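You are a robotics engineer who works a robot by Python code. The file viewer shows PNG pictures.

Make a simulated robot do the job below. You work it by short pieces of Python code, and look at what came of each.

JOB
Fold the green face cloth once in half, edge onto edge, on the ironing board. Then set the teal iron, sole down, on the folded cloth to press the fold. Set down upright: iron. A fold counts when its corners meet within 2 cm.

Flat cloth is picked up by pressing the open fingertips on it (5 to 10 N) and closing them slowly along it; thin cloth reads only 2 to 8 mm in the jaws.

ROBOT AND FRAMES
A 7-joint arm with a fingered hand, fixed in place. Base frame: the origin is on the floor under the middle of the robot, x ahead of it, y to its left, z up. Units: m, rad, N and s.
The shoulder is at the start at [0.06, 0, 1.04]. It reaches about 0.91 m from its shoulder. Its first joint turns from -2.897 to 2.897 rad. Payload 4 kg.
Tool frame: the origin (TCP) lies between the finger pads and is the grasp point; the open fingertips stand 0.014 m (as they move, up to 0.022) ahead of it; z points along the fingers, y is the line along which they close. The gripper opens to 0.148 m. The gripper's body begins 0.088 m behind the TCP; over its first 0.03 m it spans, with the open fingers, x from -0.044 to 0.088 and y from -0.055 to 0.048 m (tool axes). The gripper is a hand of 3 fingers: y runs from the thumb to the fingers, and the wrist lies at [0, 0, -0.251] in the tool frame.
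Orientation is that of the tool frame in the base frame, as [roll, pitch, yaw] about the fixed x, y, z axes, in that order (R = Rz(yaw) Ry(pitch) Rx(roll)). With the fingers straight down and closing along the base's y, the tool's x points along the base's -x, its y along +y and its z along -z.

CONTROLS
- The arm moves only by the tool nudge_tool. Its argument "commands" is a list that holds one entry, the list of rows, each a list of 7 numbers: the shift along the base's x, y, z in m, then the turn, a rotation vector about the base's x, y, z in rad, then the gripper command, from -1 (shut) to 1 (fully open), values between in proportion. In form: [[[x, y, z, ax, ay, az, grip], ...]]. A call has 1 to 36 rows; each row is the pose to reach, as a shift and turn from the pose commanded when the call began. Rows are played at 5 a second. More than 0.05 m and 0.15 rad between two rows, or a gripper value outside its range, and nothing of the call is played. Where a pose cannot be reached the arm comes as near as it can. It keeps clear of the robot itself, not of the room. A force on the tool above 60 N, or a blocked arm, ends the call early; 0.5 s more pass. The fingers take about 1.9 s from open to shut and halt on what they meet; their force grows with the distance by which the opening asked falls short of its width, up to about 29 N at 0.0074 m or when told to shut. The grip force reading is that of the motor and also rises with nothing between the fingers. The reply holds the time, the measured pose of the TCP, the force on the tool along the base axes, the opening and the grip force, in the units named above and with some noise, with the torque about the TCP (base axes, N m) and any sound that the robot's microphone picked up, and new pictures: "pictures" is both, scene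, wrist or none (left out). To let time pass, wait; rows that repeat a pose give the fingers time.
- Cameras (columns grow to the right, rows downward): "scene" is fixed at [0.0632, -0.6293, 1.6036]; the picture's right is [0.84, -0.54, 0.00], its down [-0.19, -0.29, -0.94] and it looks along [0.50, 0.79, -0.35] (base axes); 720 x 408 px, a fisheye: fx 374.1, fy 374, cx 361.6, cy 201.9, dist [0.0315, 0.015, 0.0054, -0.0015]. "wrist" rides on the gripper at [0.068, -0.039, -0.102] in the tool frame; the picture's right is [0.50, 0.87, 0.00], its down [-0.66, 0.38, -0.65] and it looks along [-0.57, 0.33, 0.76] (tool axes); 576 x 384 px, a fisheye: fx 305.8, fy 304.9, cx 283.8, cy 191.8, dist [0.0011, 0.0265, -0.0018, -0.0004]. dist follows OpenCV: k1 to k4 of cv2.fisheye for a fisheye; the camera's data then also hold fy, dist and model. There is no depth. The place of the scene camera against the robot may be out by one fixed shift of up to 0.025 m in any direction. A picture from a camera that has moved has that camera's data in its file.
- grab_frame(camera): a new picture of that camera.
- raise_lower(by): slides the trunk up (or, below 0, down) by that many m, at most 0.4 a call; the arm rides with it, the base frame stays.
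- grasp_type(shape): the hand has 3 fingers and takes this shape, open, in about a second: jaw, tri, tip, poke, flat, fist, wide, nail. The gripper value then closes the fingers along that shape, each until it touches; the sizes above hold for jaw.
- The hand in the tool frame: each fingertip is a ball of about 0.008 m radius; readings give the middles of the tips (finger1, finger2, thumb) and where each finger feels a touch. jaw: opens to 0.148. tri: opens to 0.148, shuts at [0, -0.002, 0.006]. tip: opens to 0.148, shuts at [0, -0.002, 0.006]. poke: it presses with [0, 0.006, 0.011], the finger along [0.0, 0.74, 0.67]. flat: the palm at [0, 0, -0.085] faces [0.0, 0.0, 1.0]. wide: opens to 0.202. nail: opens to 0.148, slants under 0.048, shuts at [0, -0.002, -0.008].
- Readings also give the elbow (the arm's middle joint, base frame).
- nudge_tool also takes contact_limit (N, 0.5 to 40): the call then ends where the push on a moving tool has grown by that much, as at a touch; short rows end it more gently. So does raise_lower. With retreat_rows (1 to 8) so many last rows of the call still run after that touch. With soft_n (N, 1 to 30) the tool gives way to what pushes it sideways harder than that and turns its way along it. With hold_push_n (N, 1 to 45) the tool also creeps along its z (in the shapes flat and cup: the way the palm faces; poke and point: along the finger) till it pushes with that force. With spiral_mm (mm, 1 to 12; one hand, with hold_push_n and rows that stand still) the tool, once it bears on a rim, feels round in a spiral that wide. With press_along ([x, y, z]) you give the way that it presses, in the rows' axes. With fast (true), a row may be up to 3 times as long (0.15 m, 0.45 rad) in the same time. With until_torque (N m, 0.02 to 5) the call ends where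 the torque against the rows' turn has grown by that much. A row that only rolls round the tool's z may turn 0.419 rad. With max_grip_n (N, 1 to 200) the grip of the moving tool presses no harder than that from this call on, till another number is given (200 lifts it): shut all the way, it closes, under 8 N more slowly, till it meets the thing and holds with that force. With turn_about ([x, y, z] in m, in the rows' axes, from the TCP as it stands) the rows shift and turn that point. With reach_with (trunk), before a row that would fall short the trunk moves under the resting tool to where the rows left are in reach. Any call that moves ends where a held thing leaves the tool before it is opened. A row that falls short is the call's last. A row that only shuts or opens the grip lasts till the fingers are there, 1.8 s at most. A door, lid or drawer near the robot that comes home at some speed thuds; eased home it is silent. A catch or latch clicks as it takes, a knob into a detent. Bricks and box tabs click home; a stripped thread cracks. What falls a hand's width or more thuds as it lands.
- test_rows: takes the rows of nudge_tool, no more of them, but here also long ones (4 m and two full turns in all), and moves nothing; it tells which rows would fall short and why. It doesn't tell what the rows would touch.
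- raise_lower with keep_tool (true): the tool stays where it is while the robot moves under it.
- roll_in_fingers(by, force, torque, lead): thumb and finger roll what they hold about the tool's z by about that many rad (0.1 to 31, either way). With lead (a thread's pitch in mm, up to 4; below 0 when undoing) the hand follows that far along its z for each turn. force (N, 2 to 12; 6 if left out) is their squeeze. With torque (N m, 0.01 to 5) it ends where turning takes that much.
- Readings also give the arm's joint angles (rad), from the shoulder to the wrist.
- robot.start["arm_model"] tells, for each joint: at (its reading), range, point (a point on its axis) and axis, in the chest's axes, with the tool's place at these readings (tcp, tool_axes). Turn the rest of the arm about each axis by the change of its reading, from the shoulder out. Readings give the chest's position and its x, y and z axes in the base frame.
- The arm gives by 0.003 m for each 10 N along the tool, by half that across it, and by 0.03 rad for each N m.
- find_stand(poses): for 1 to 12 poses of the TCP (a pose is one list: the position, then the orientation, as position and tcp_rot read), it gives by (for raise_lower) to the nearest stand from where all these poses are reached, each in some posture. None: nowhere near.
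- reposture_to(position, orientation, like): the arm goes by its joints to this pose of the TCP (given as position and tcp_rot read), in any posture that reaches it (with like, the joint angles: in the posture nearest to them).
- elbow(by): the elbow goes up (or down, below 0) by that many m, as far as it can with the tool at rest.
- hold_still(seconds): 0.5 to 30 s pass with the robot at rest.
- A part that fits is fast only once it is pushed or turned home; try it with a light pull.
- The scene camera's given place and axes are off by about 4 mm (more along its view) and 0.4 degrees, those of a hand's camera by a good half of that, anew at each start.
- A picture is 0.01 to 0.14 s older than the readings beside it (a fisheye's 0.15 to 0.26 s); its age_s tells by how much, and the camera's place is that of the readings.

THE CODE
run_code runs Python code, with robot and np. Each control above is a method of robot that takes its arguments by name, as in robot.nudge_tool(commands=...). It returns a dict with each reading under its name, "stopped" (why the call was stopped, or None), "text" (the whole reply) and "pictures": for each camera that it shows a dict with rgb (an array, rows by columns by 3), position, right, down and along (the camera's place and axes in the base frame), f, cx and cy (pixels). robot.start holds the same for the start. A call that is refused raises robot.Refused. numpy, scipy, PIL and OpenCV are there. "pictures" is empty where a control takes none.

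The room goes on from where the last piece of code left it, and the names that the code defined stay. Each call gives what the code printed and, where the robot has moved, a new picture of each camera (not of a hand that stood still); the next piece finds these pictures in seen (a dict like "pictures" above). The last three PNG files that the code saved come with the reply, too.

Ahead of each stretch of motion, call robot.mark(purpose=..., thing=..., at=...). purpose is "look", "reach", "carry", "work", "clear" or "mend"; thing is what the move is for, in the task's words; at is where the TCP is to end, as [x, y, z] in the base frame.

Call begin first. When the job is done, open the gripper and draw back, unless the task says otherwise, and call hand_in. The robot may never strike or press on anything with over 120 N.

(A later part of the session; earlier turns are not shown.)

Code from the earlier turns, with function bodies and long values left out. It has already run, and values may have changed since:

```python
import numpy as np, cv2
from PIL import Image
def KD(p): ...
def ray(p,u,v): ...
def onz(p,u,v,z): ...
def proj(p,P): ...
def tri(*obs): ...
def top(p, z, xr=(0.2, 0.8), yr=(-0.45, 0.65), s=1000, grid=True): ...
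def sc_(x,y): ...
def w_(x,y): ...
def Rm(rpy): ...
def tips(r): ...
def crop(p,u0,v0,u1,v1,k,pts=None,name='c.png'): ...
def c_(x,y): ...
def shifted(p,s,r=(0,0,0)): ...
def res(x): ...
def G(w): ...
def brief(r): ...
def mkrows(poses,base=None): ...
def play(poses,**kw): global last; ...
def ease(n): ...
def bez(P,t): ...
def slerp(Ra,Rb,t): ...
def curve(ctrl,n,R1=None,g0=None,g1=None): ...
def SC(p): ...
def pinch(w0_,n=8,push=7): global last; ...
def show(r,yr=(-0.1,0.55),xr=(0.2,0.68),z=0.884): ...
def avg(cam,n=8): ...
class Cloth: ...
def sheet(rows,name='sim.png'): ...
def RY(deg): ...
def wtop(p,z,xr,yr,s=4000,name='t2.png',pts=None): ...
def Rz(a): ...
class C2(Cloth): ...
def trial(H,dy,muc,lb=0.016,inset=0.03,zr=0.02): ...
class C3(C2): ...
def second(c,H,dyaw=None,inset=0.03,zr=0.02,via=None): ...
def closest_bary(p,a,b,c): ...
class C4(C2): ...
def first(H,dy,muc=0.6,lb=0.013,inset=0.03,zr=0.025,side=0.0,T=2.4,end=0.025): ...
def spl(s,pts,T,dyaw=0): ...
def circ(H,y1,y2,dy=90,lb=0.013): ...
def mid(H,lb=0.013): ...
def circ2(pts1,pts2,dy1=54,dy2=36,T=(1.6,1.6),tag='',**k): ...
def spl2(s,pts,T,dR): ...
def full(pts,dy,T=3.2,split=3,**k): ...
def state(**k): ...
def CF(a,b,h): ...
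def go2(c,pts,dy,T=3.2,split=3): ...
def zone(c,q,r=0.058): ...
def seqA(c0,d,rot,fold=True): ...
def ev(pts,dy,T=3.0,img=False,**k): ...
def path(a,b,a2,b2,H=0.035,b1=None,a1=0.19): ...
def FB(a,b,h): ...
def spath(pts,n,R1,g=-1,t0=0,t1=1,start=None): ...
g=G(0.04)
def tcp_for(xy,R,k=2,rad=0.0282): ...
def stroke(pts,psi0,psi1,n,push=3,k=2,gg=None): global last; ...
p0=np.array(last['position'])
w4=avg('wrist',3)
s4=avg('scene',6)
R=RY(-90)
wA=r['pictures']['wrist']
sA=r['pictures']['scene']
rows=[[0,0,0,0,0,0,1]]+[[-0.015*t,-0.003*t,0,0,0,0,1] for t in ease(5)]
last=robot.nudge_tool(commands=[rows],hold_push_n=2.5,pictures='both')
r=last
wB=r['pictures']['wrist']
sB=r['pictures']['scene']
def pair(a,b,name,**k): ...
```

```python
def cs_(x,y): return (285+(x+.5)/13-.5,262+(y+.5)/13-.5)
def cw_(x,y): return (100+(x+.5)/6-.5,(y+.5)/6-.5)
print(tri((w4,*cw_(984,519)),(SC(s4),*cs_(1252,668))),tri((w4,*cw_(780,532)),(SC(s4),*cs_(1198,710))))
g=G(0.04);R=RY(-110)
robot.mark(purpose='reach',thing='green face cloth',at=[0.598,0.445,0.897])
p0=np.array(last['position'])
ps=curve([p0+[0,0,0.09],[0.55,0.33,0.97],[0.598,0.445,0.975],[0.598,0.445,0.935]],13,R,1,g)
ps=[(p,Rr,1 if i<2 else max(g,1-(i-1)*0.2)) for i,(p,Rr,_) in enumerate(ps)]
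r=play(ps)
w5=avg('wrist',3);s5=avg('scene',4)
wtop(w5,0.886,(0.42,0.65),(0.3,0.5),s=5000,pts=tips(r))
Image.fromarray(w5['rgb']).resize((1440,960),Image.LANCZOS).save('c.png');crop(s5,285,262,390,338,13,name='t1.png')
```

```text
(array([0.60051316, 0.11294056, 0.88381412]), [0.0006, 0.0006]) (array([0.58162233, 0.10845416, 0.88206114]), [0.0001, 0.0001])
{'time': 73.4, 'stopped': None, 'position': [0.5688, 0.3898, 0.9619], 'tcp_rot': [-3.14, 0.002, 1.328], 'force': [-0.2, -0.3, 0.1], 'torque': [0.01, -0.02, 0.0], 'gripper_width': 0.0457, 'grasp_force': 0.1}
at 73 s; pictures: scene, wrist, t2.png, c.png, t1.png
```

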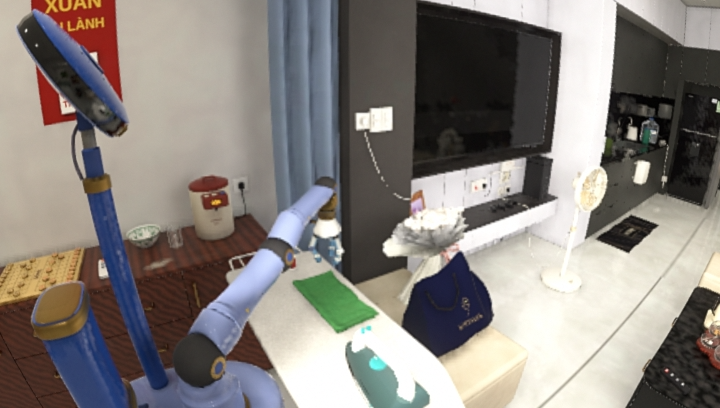

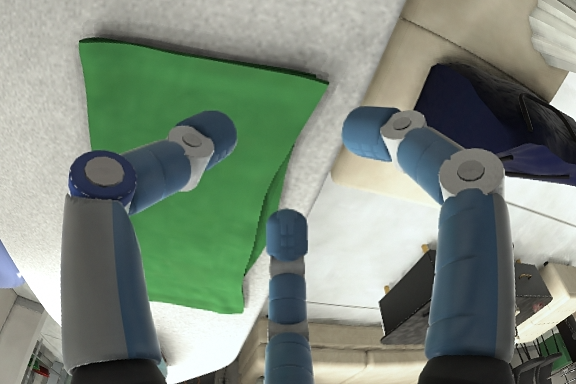

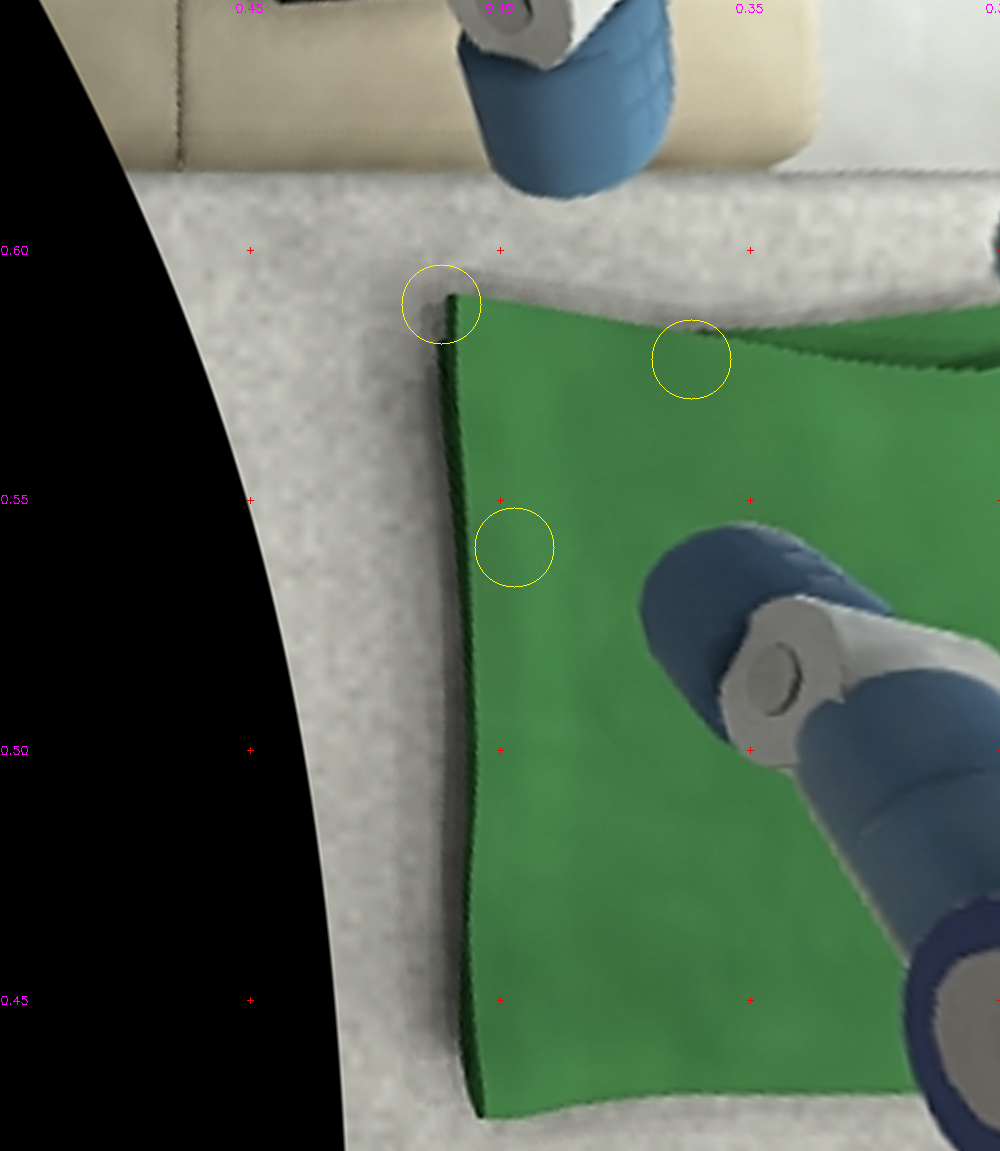

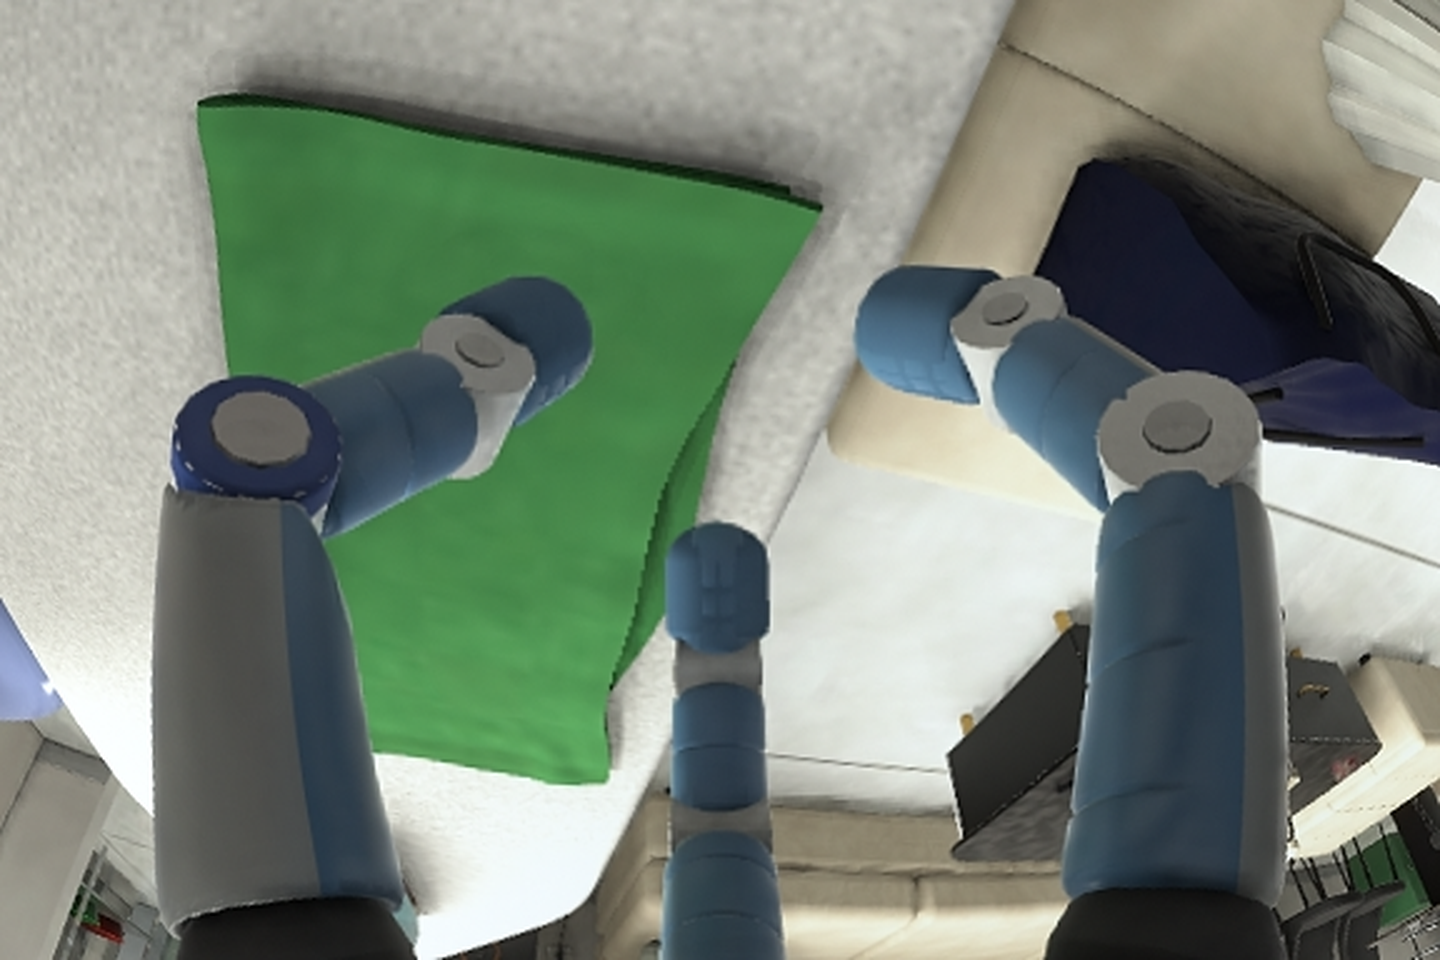

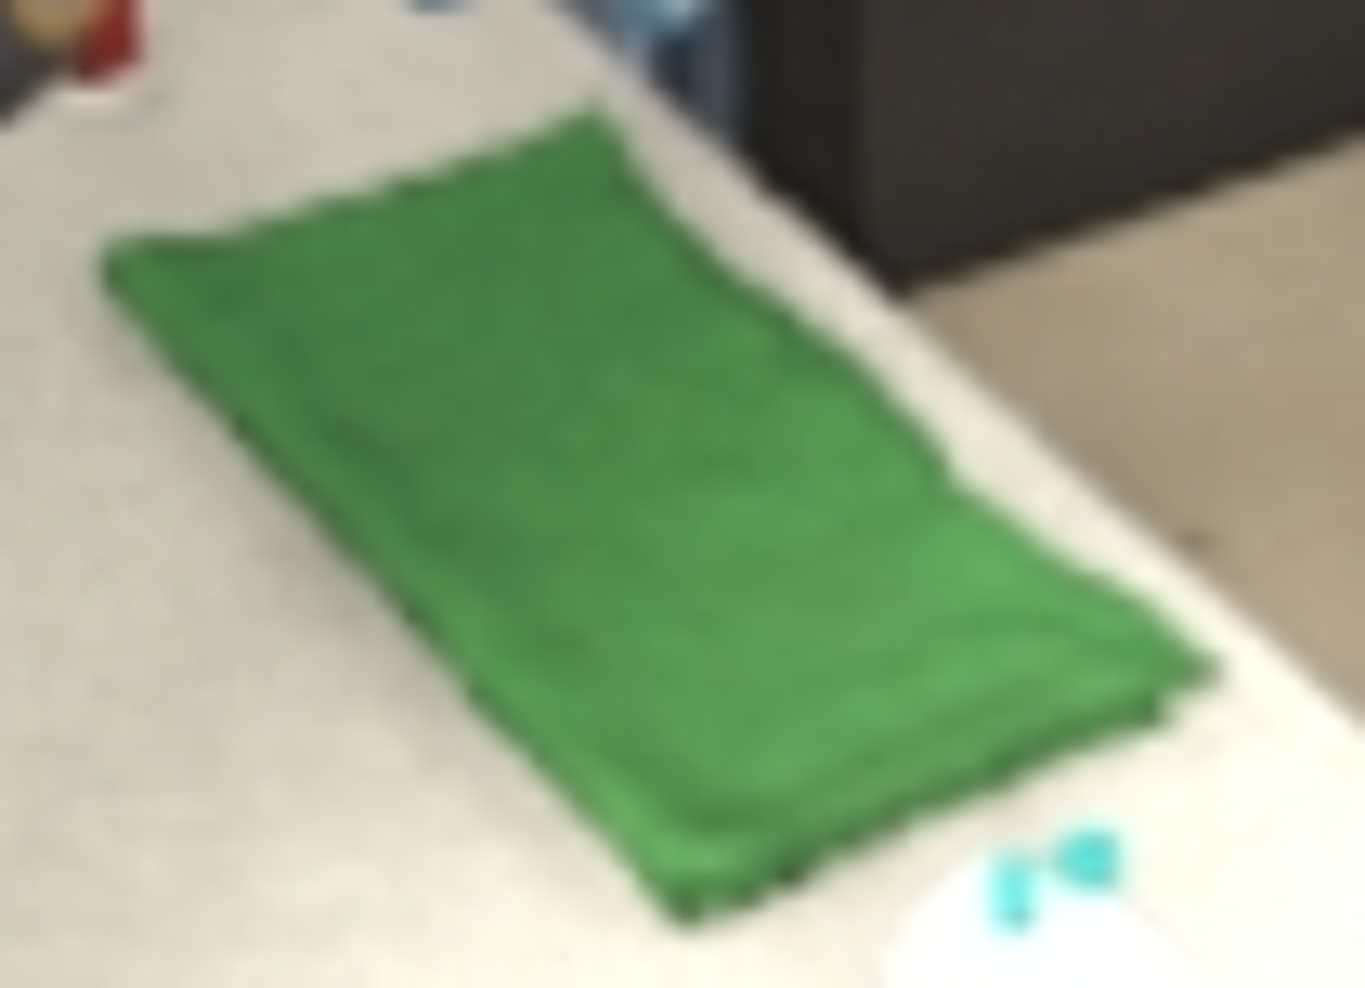

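```python
print(last['text'])
R=RY(-75);g=G(0.04)
c0=tcp_for([0.607,0.116],R,k=0);print(c0)
robot.mark(purpose='reach',thing='green face cloth',at=[*map(float,c0),0.896])
ps=curve([[0.585,0.22,0.965],[*c0,0.965],[*c0,0.922]],14,R,g,g)
print(robot.test_rows(commands=[mkrows(ps)])['text'])
r=play(ps)
w6=avg('wrist',3)
wtop(w6,0.884,(0.48,0.65),(0.04,0.2),s=6000,pts=tips(r));print(tips(r))
Image.fromarray(w6['rgb']).resize((1440,960),Image.LANCZOS).save('c.png')
```

```text
time: 73.4
position: [0.5688, 0.3898, 0.9619]
tcp_rot: [-3.14, 0.002, 1.328]
force: [-0.2, -0.3, 0.1]
torque: [0.01, -0.02, 0.0]
gripper_width: 0.0457
grasp_force: 0.1
shape: jaw
fingertips: [[0.0261, 0.0145, 0.005], [-0.025, 0.0157, 0.0049], [0.0003, -0.0293, 0.0051]]
joint angles: [-0.67, 1.208, -0.157, 0.208, 0.15, 1.731, 0.878]
elbow: [0.3157, 0.1972, 1.1268]
out of reach, approached as far as the arm can: row 9 (row 9: the arm is stretched; short by 0.035 m and 0.035 rad)
joints allow a turn about the tool's z of: [2.094, -3.84]
trunk travel left (down, up): [-0.475, 0.115]
chest position: [0.0008, 0.0008, 1.0404]
chest axes: [[1.0, 0.0, -0.0002], [0.0, 1.0, -0.0002], [0.0002, 0.0002, 1.0]]
[0.59970112 0.08876158]
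every row is in reach
fingertips at the last pose, as now bent (base frame): [[0.605, 0.118, 0.918], [0.619, 0.069, 0.918], [0.569, 0.081, 0.918]]
{'time': 76.6, 'stopped': None, 'position': [0.5984, 0.088, 0.9223], 'tcp_rot': [3.137, -0.002, 1.835], 'force': [-0.3, 0.7, 0.3], 'torque': [0.04, 0.03, 0.02], 'gripper_width': 0.0417, 'grasp_force': 0.0}
[[0.60506373 0.11591896 0.91731338]
 [0.61865287 0.06758933 0.91791527]
 [0.57116777 0.08116339 0.91627202]]
at 77 s; pictures: scene, wrist, t2.png, c.png
```

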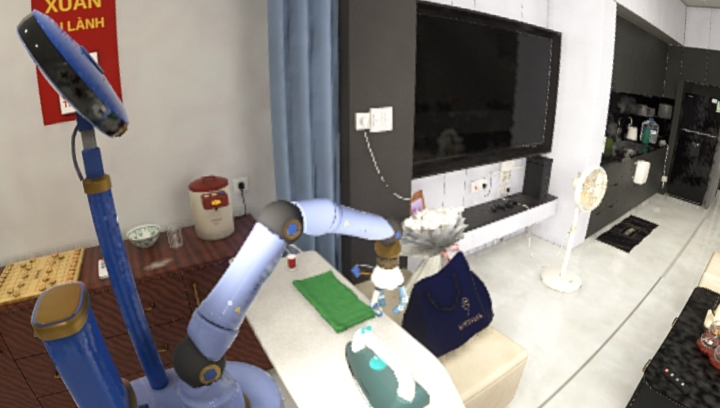

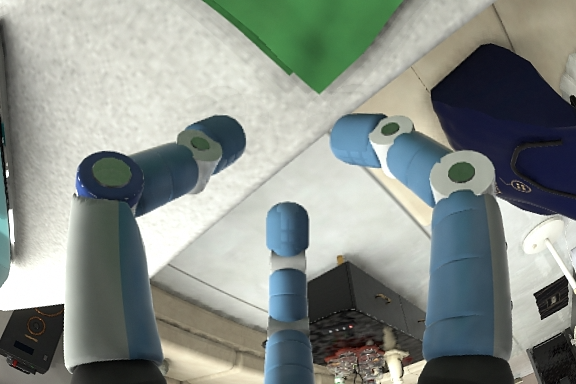

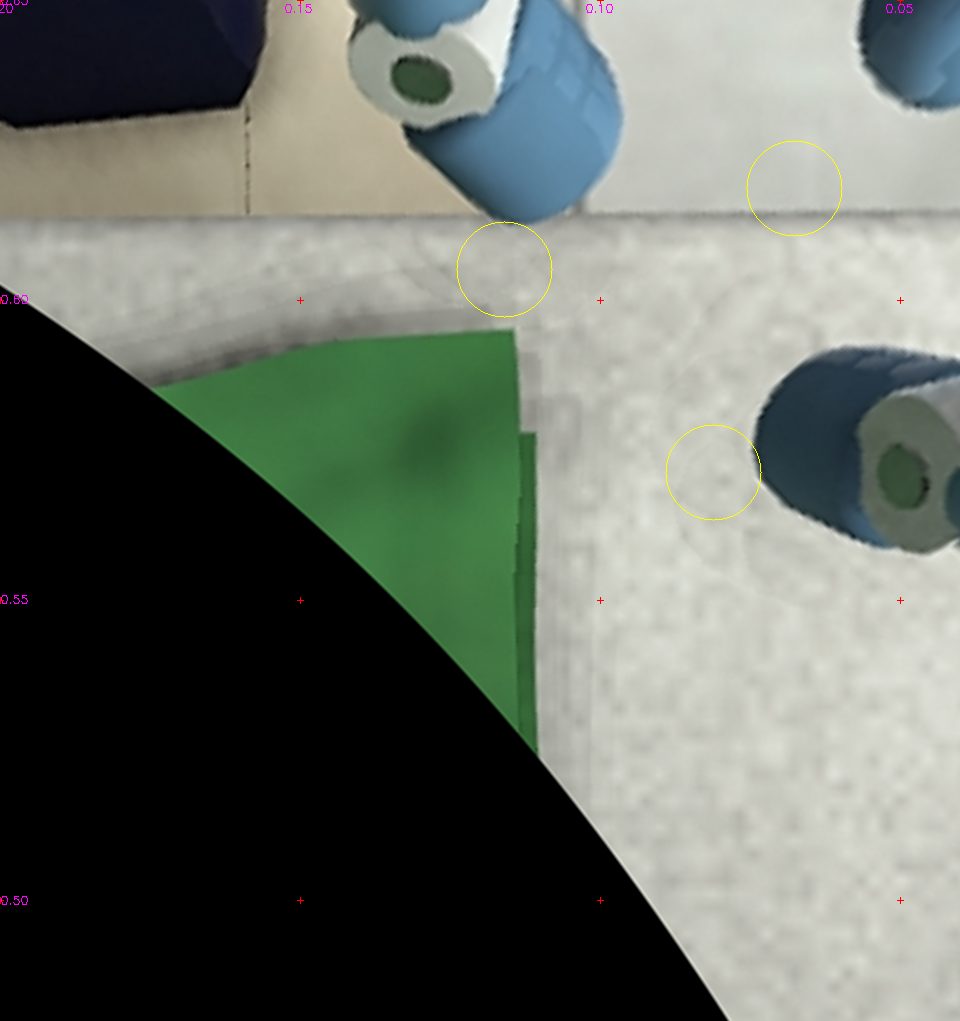

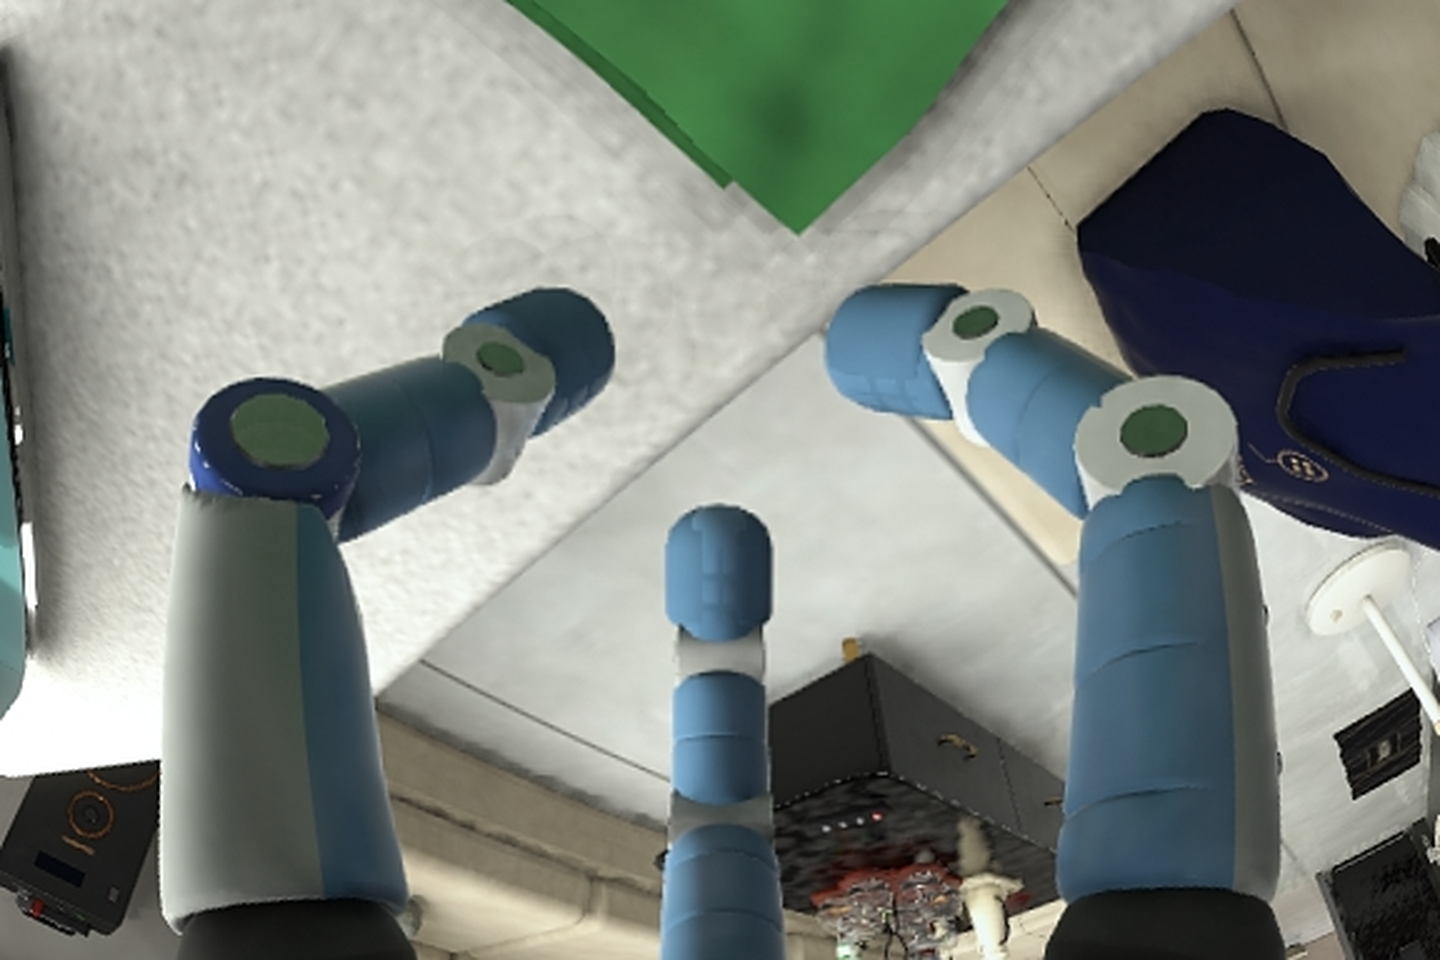

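```python
c0=tcp_for([0.606,0.1225],R,k=0)
r=play([([*c0,z],R,g) for z in (0.91,0.902,0.898,0.895,0.893,0.891)],contact_limit=2,pictures='none');print(tips(r))
robot.mark(purpose='work',thing='green face cloth',at=[float(c0[0]-0.024),float(c0[1]),0.895])
rows=[[-0.024*t,-0.001*t,0,0,0,0,g] for t in ease(7)]
last=robot.nudge_tool(commands=[rows],pictures='both'); brief(last); r=last;print(tips(r))
w7=avg('wrist',3)
wtop(w7,0.884,(0.48,0.65),(0.04,0.2),s=6000,pts=tips(r))
Image.fromarray(w7['rgb']).resize((1440,960),Image.LANCZOS).save('c.png');crop(avg('scene',4),285,262,400,338,12,name='t1.png')
```

```text
{'time': 78.9, 'stopped': "stopped in row 6: the force on the tool changed by as much as was asked; the commanded pose now lies on the row's line, as far along as the tool got", 'position': [0.5994, 0.0968, 0.8943], 'tcp_rot': [-3.132, -0.002, 1.834], 'force': [1.0, 0.5, 3.3], 'torque': [0.02, -0.06, -0.02], 'gripper_width': 0.0399, 'grasp_force': 0.1}
[[0.60630711 0.1232189  0.88831723]
 [0.61867488 0.0769427  0.88842238]
 [0.57208131 0.08996834 0.88867083]]
{'time': 80.7, 'stopped': None, 'position': [0.5748, 0.0948, 0.8953], 'tcp_rot': [-3.132, -0.002, 1.834], 'force': [0.1, 0.1, -0.3], 'torque': [0.04, -0.02, -0.02], 'gripper_width': 0.0401, 'grasp_force': 0.0}
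[[0.58170711 0.1212189  0.88931723]
 [0.59407488 0.0749427  0.88942238]
 [0.54748131 0.08796834 0.88967083]]
at 81 s; pictures: scene, wrist, t2.png, c.png, t1.png
```

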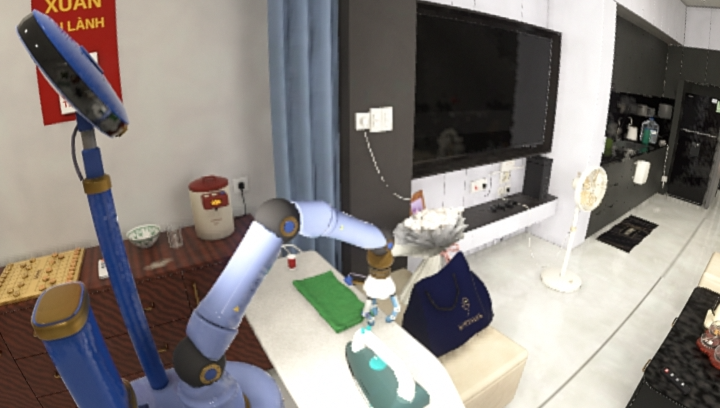

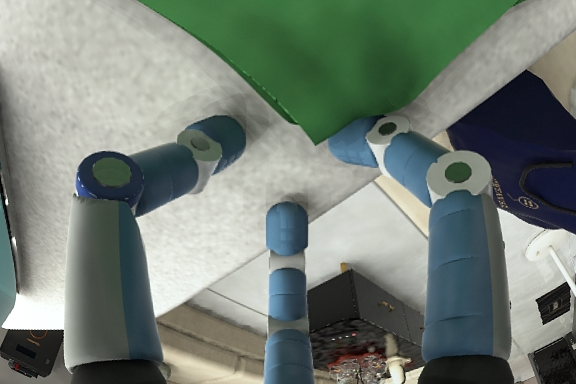

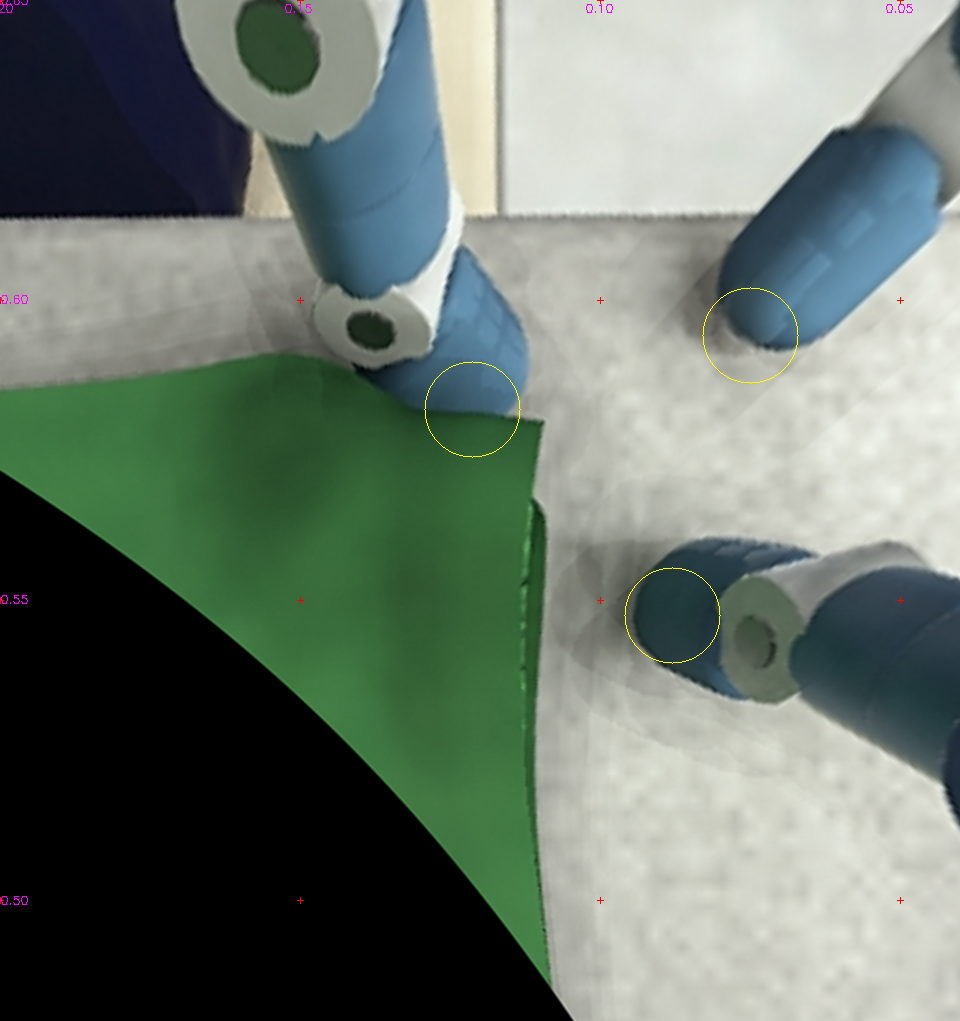

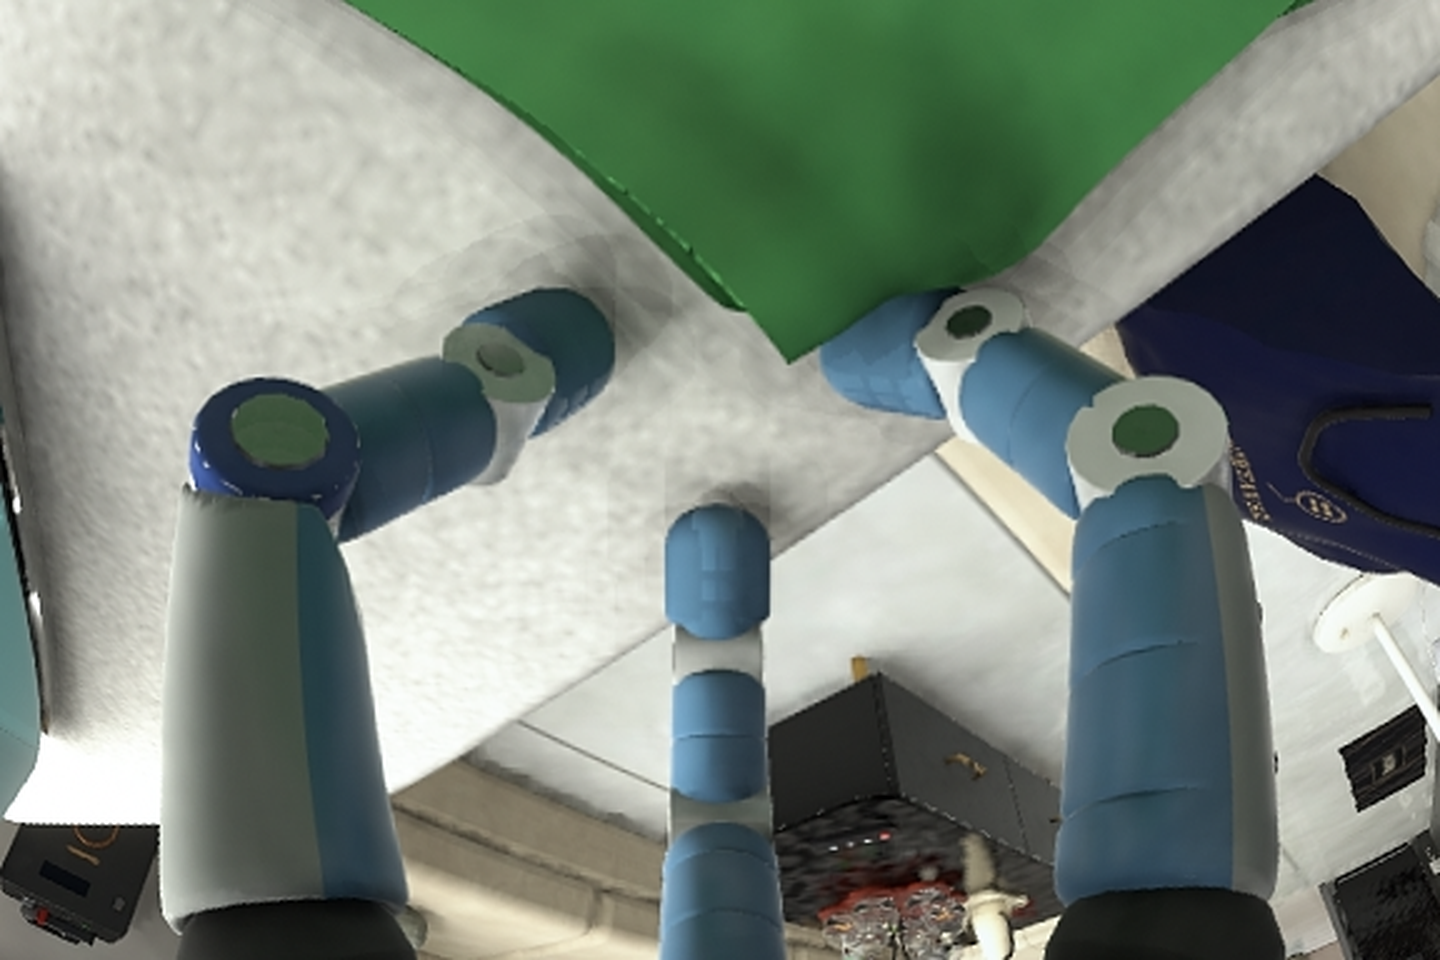

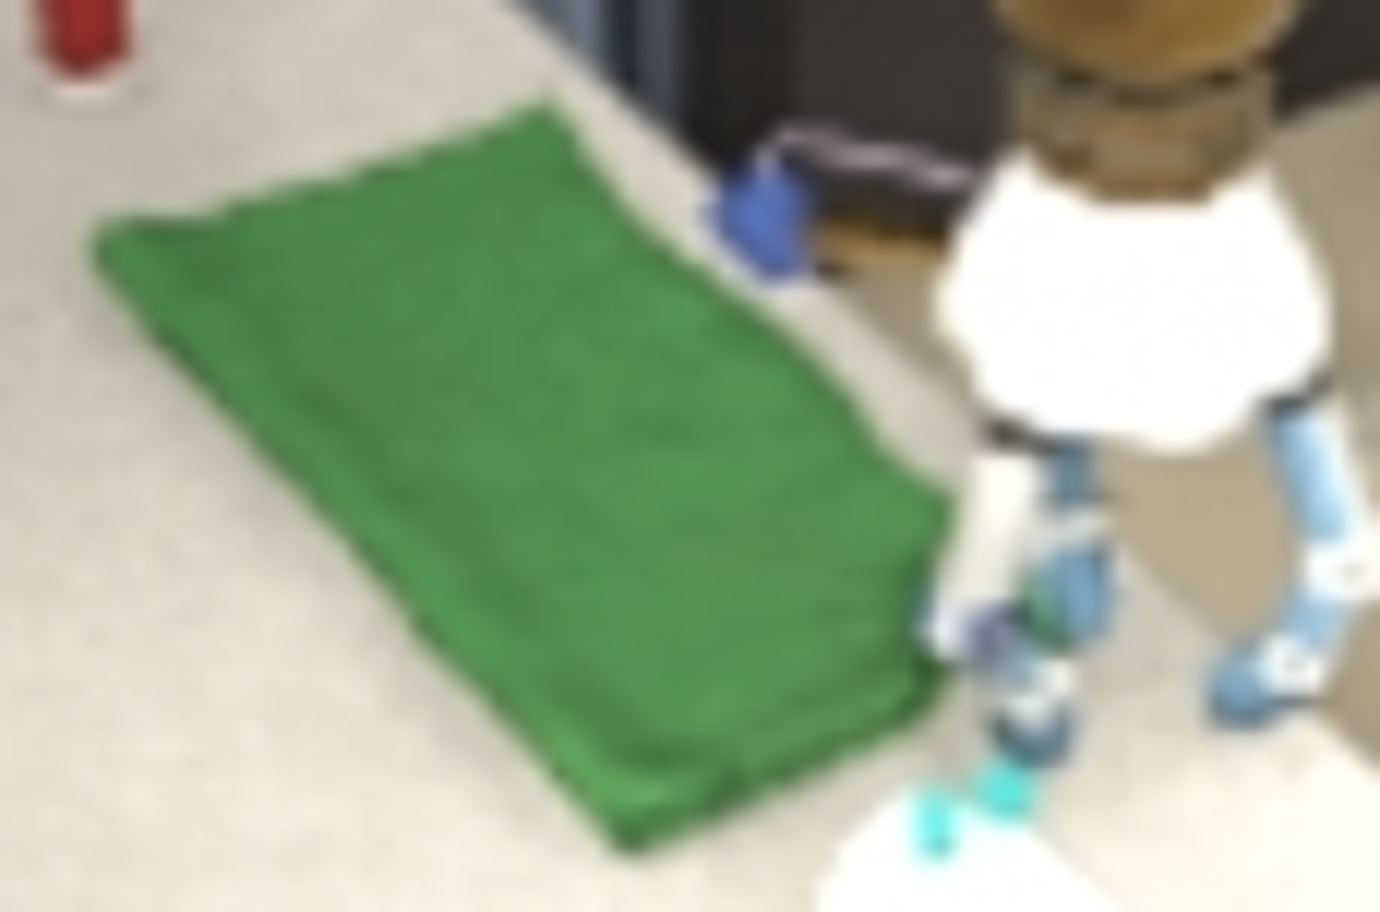

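```python
robot.mark(purpose='clear',thing='green face cloth',at=[0.585,0.075,0.94])
p0=np.array(last['position'])
r=play(curve([p0+[0.014,-0.004,0.002],p0+[0.014,-0.015,0.03],[0.585,0.075,0.94]],6,R,g,g))
w8=avg('wrist',3);s8=avg('scene',4)
wtop(w8,0.884,(0.48,0.65),(0.04,0.2),s=6000)
Image.fromarray(w8['rgb']).resize((1440,960),Image.LANCZOS).save('c.png');crop(s8,285,262,400,338,12,name='t1.png')
```

```text
{'time': 82.4, 'stopped': None, 'position': [0.5845, 0.0742, 0.9394], 'tcp_rot': [3.137, -0.003, 1.835], 'force': [-0.1, 0.0, 0.2], 'torque': [-0.01, -0.01, 0.01], 'gripper_width': 0.0402, 'grasp_force': 0.1}
at 82 s; pictures: scene, wrist, t2.png, c.png, t1.png
```

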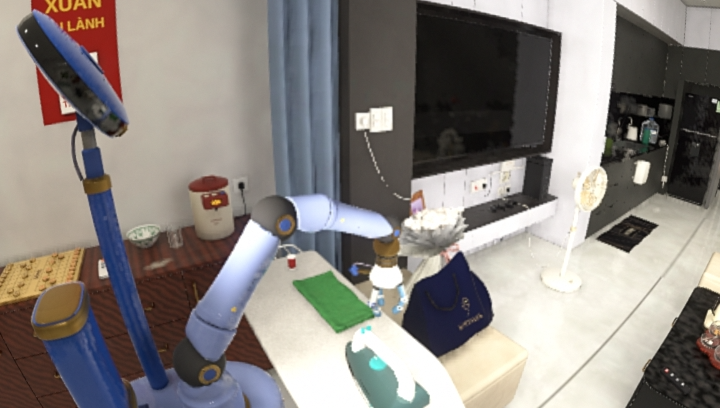

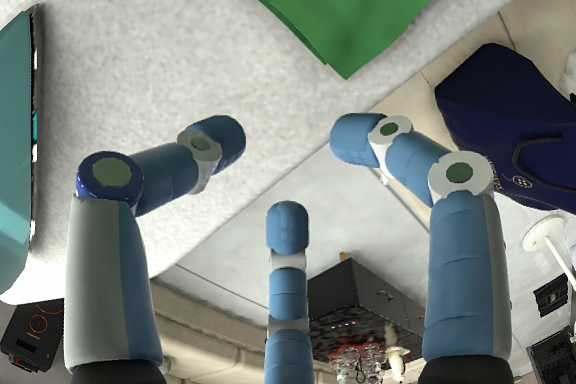

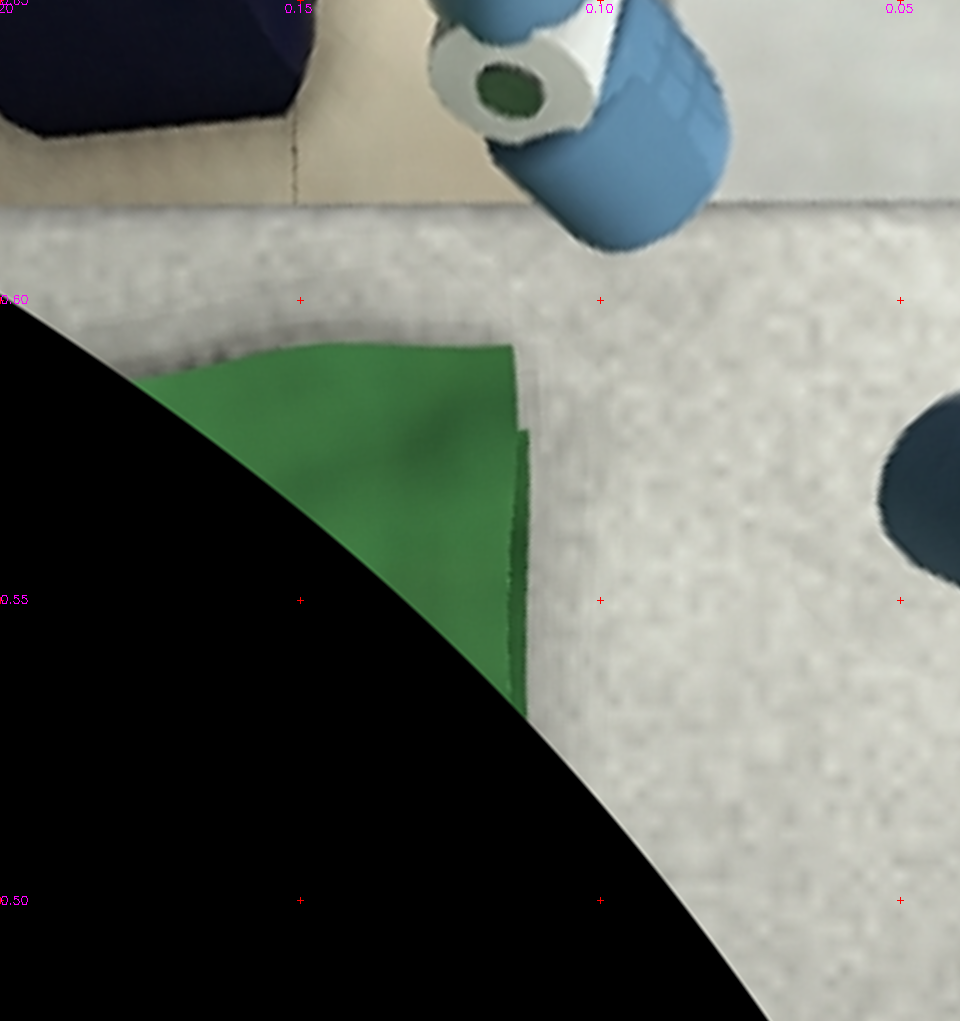

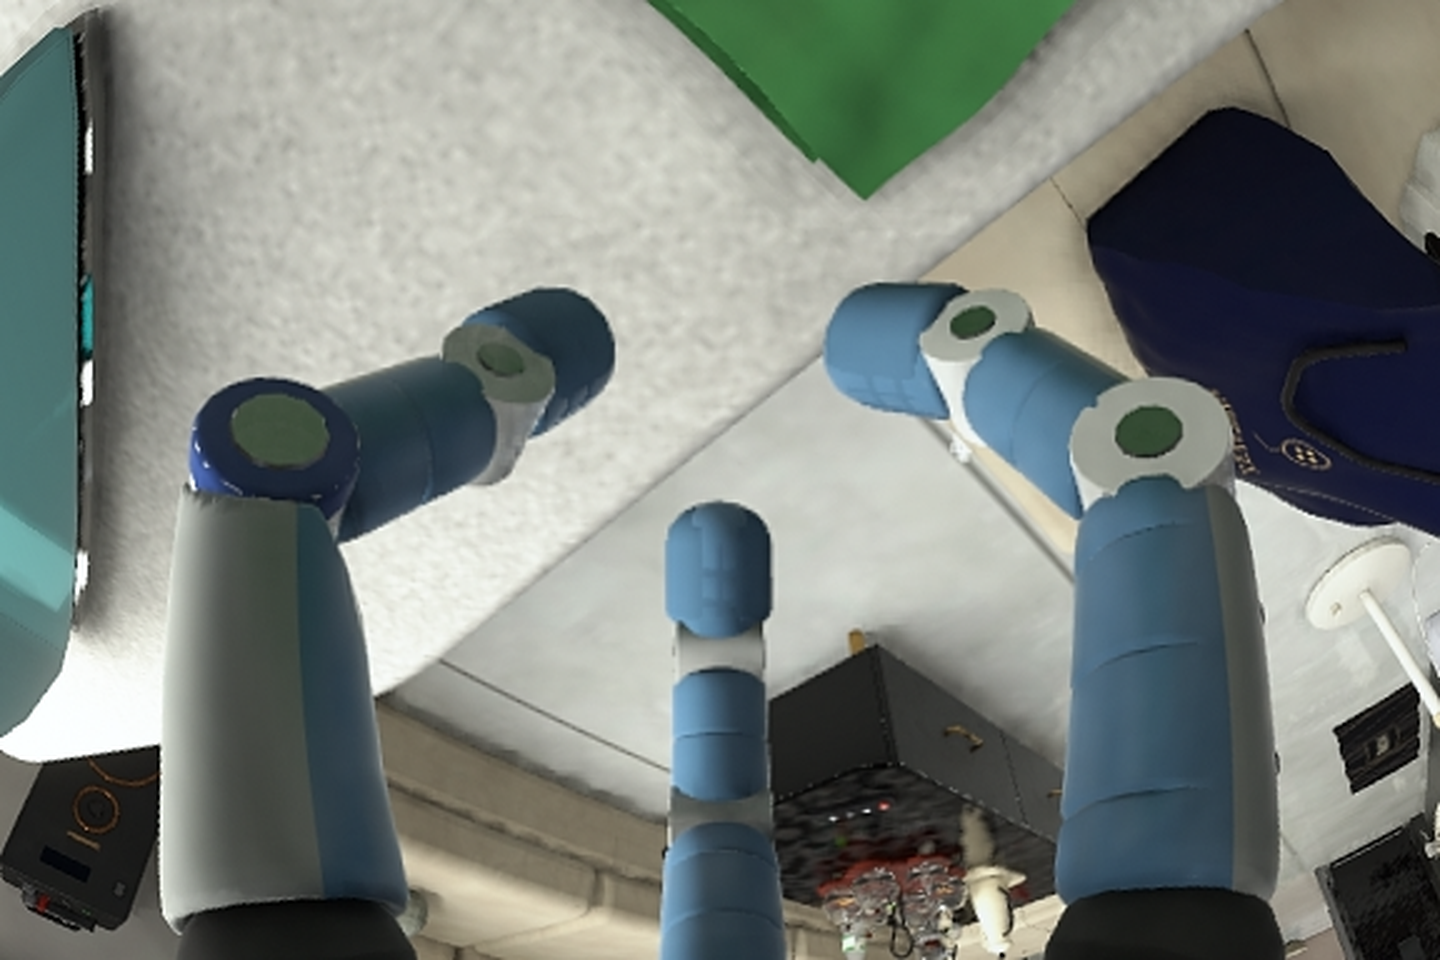

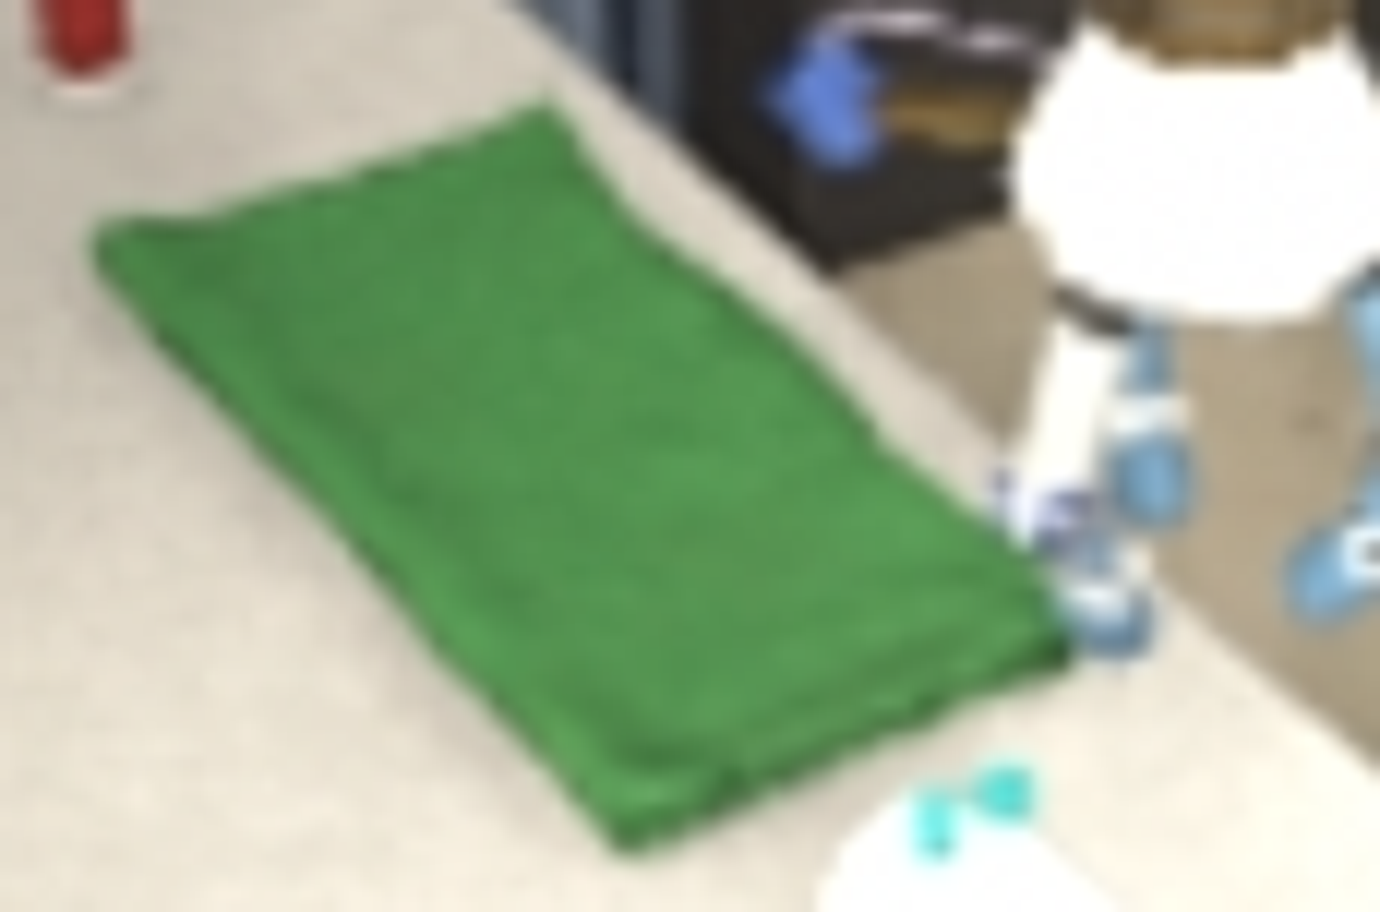

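```python
R=RY(-90);g=G(0.125)
robot.mark(purpose='reach',thing='teal iron',at=[0.44,-0.135,0.982])
ps=curve([[0.585,0.075,1.07],[0.50,0.02,1.105],[0.445,-0.06,1.10]],11,R,G(0.04),g)
ps=[(p,Rr,min(g,G(0.04)+(i+1)*0.19)) for i,(p,Rr,_) in enumerate(ps)]
r=play(ps)
w9=avg('wrist',3);s9=avg('scene',3)
Image.fromarray(w9['rgb']).resize((1440,960),Image.LANCZOS).save('c.png')
wtop(w9,0.885,(0.33,0.56),(-0.35,0.08),s=3000,name='t1.png');wtop(w9,1.0,(0.33,0.56),(-0.30,0.02),s=3500,name='t2.png')
```

```text
{'time': 85.0, 'stopped': None, 'position': [0.4442, -0.0601, 1.0999], 'tcp_rot': [3.141, 0.005, 1.567], 'force': [0.5, 0.2, -0.5], 'torque': [-0.02, -0.03, 0.0], 'gripper_width': 0.1245, 'grasp_force': 0.0}
at 85 s; pictures: scene, wrist, c.png, t1.png, t2.png
```

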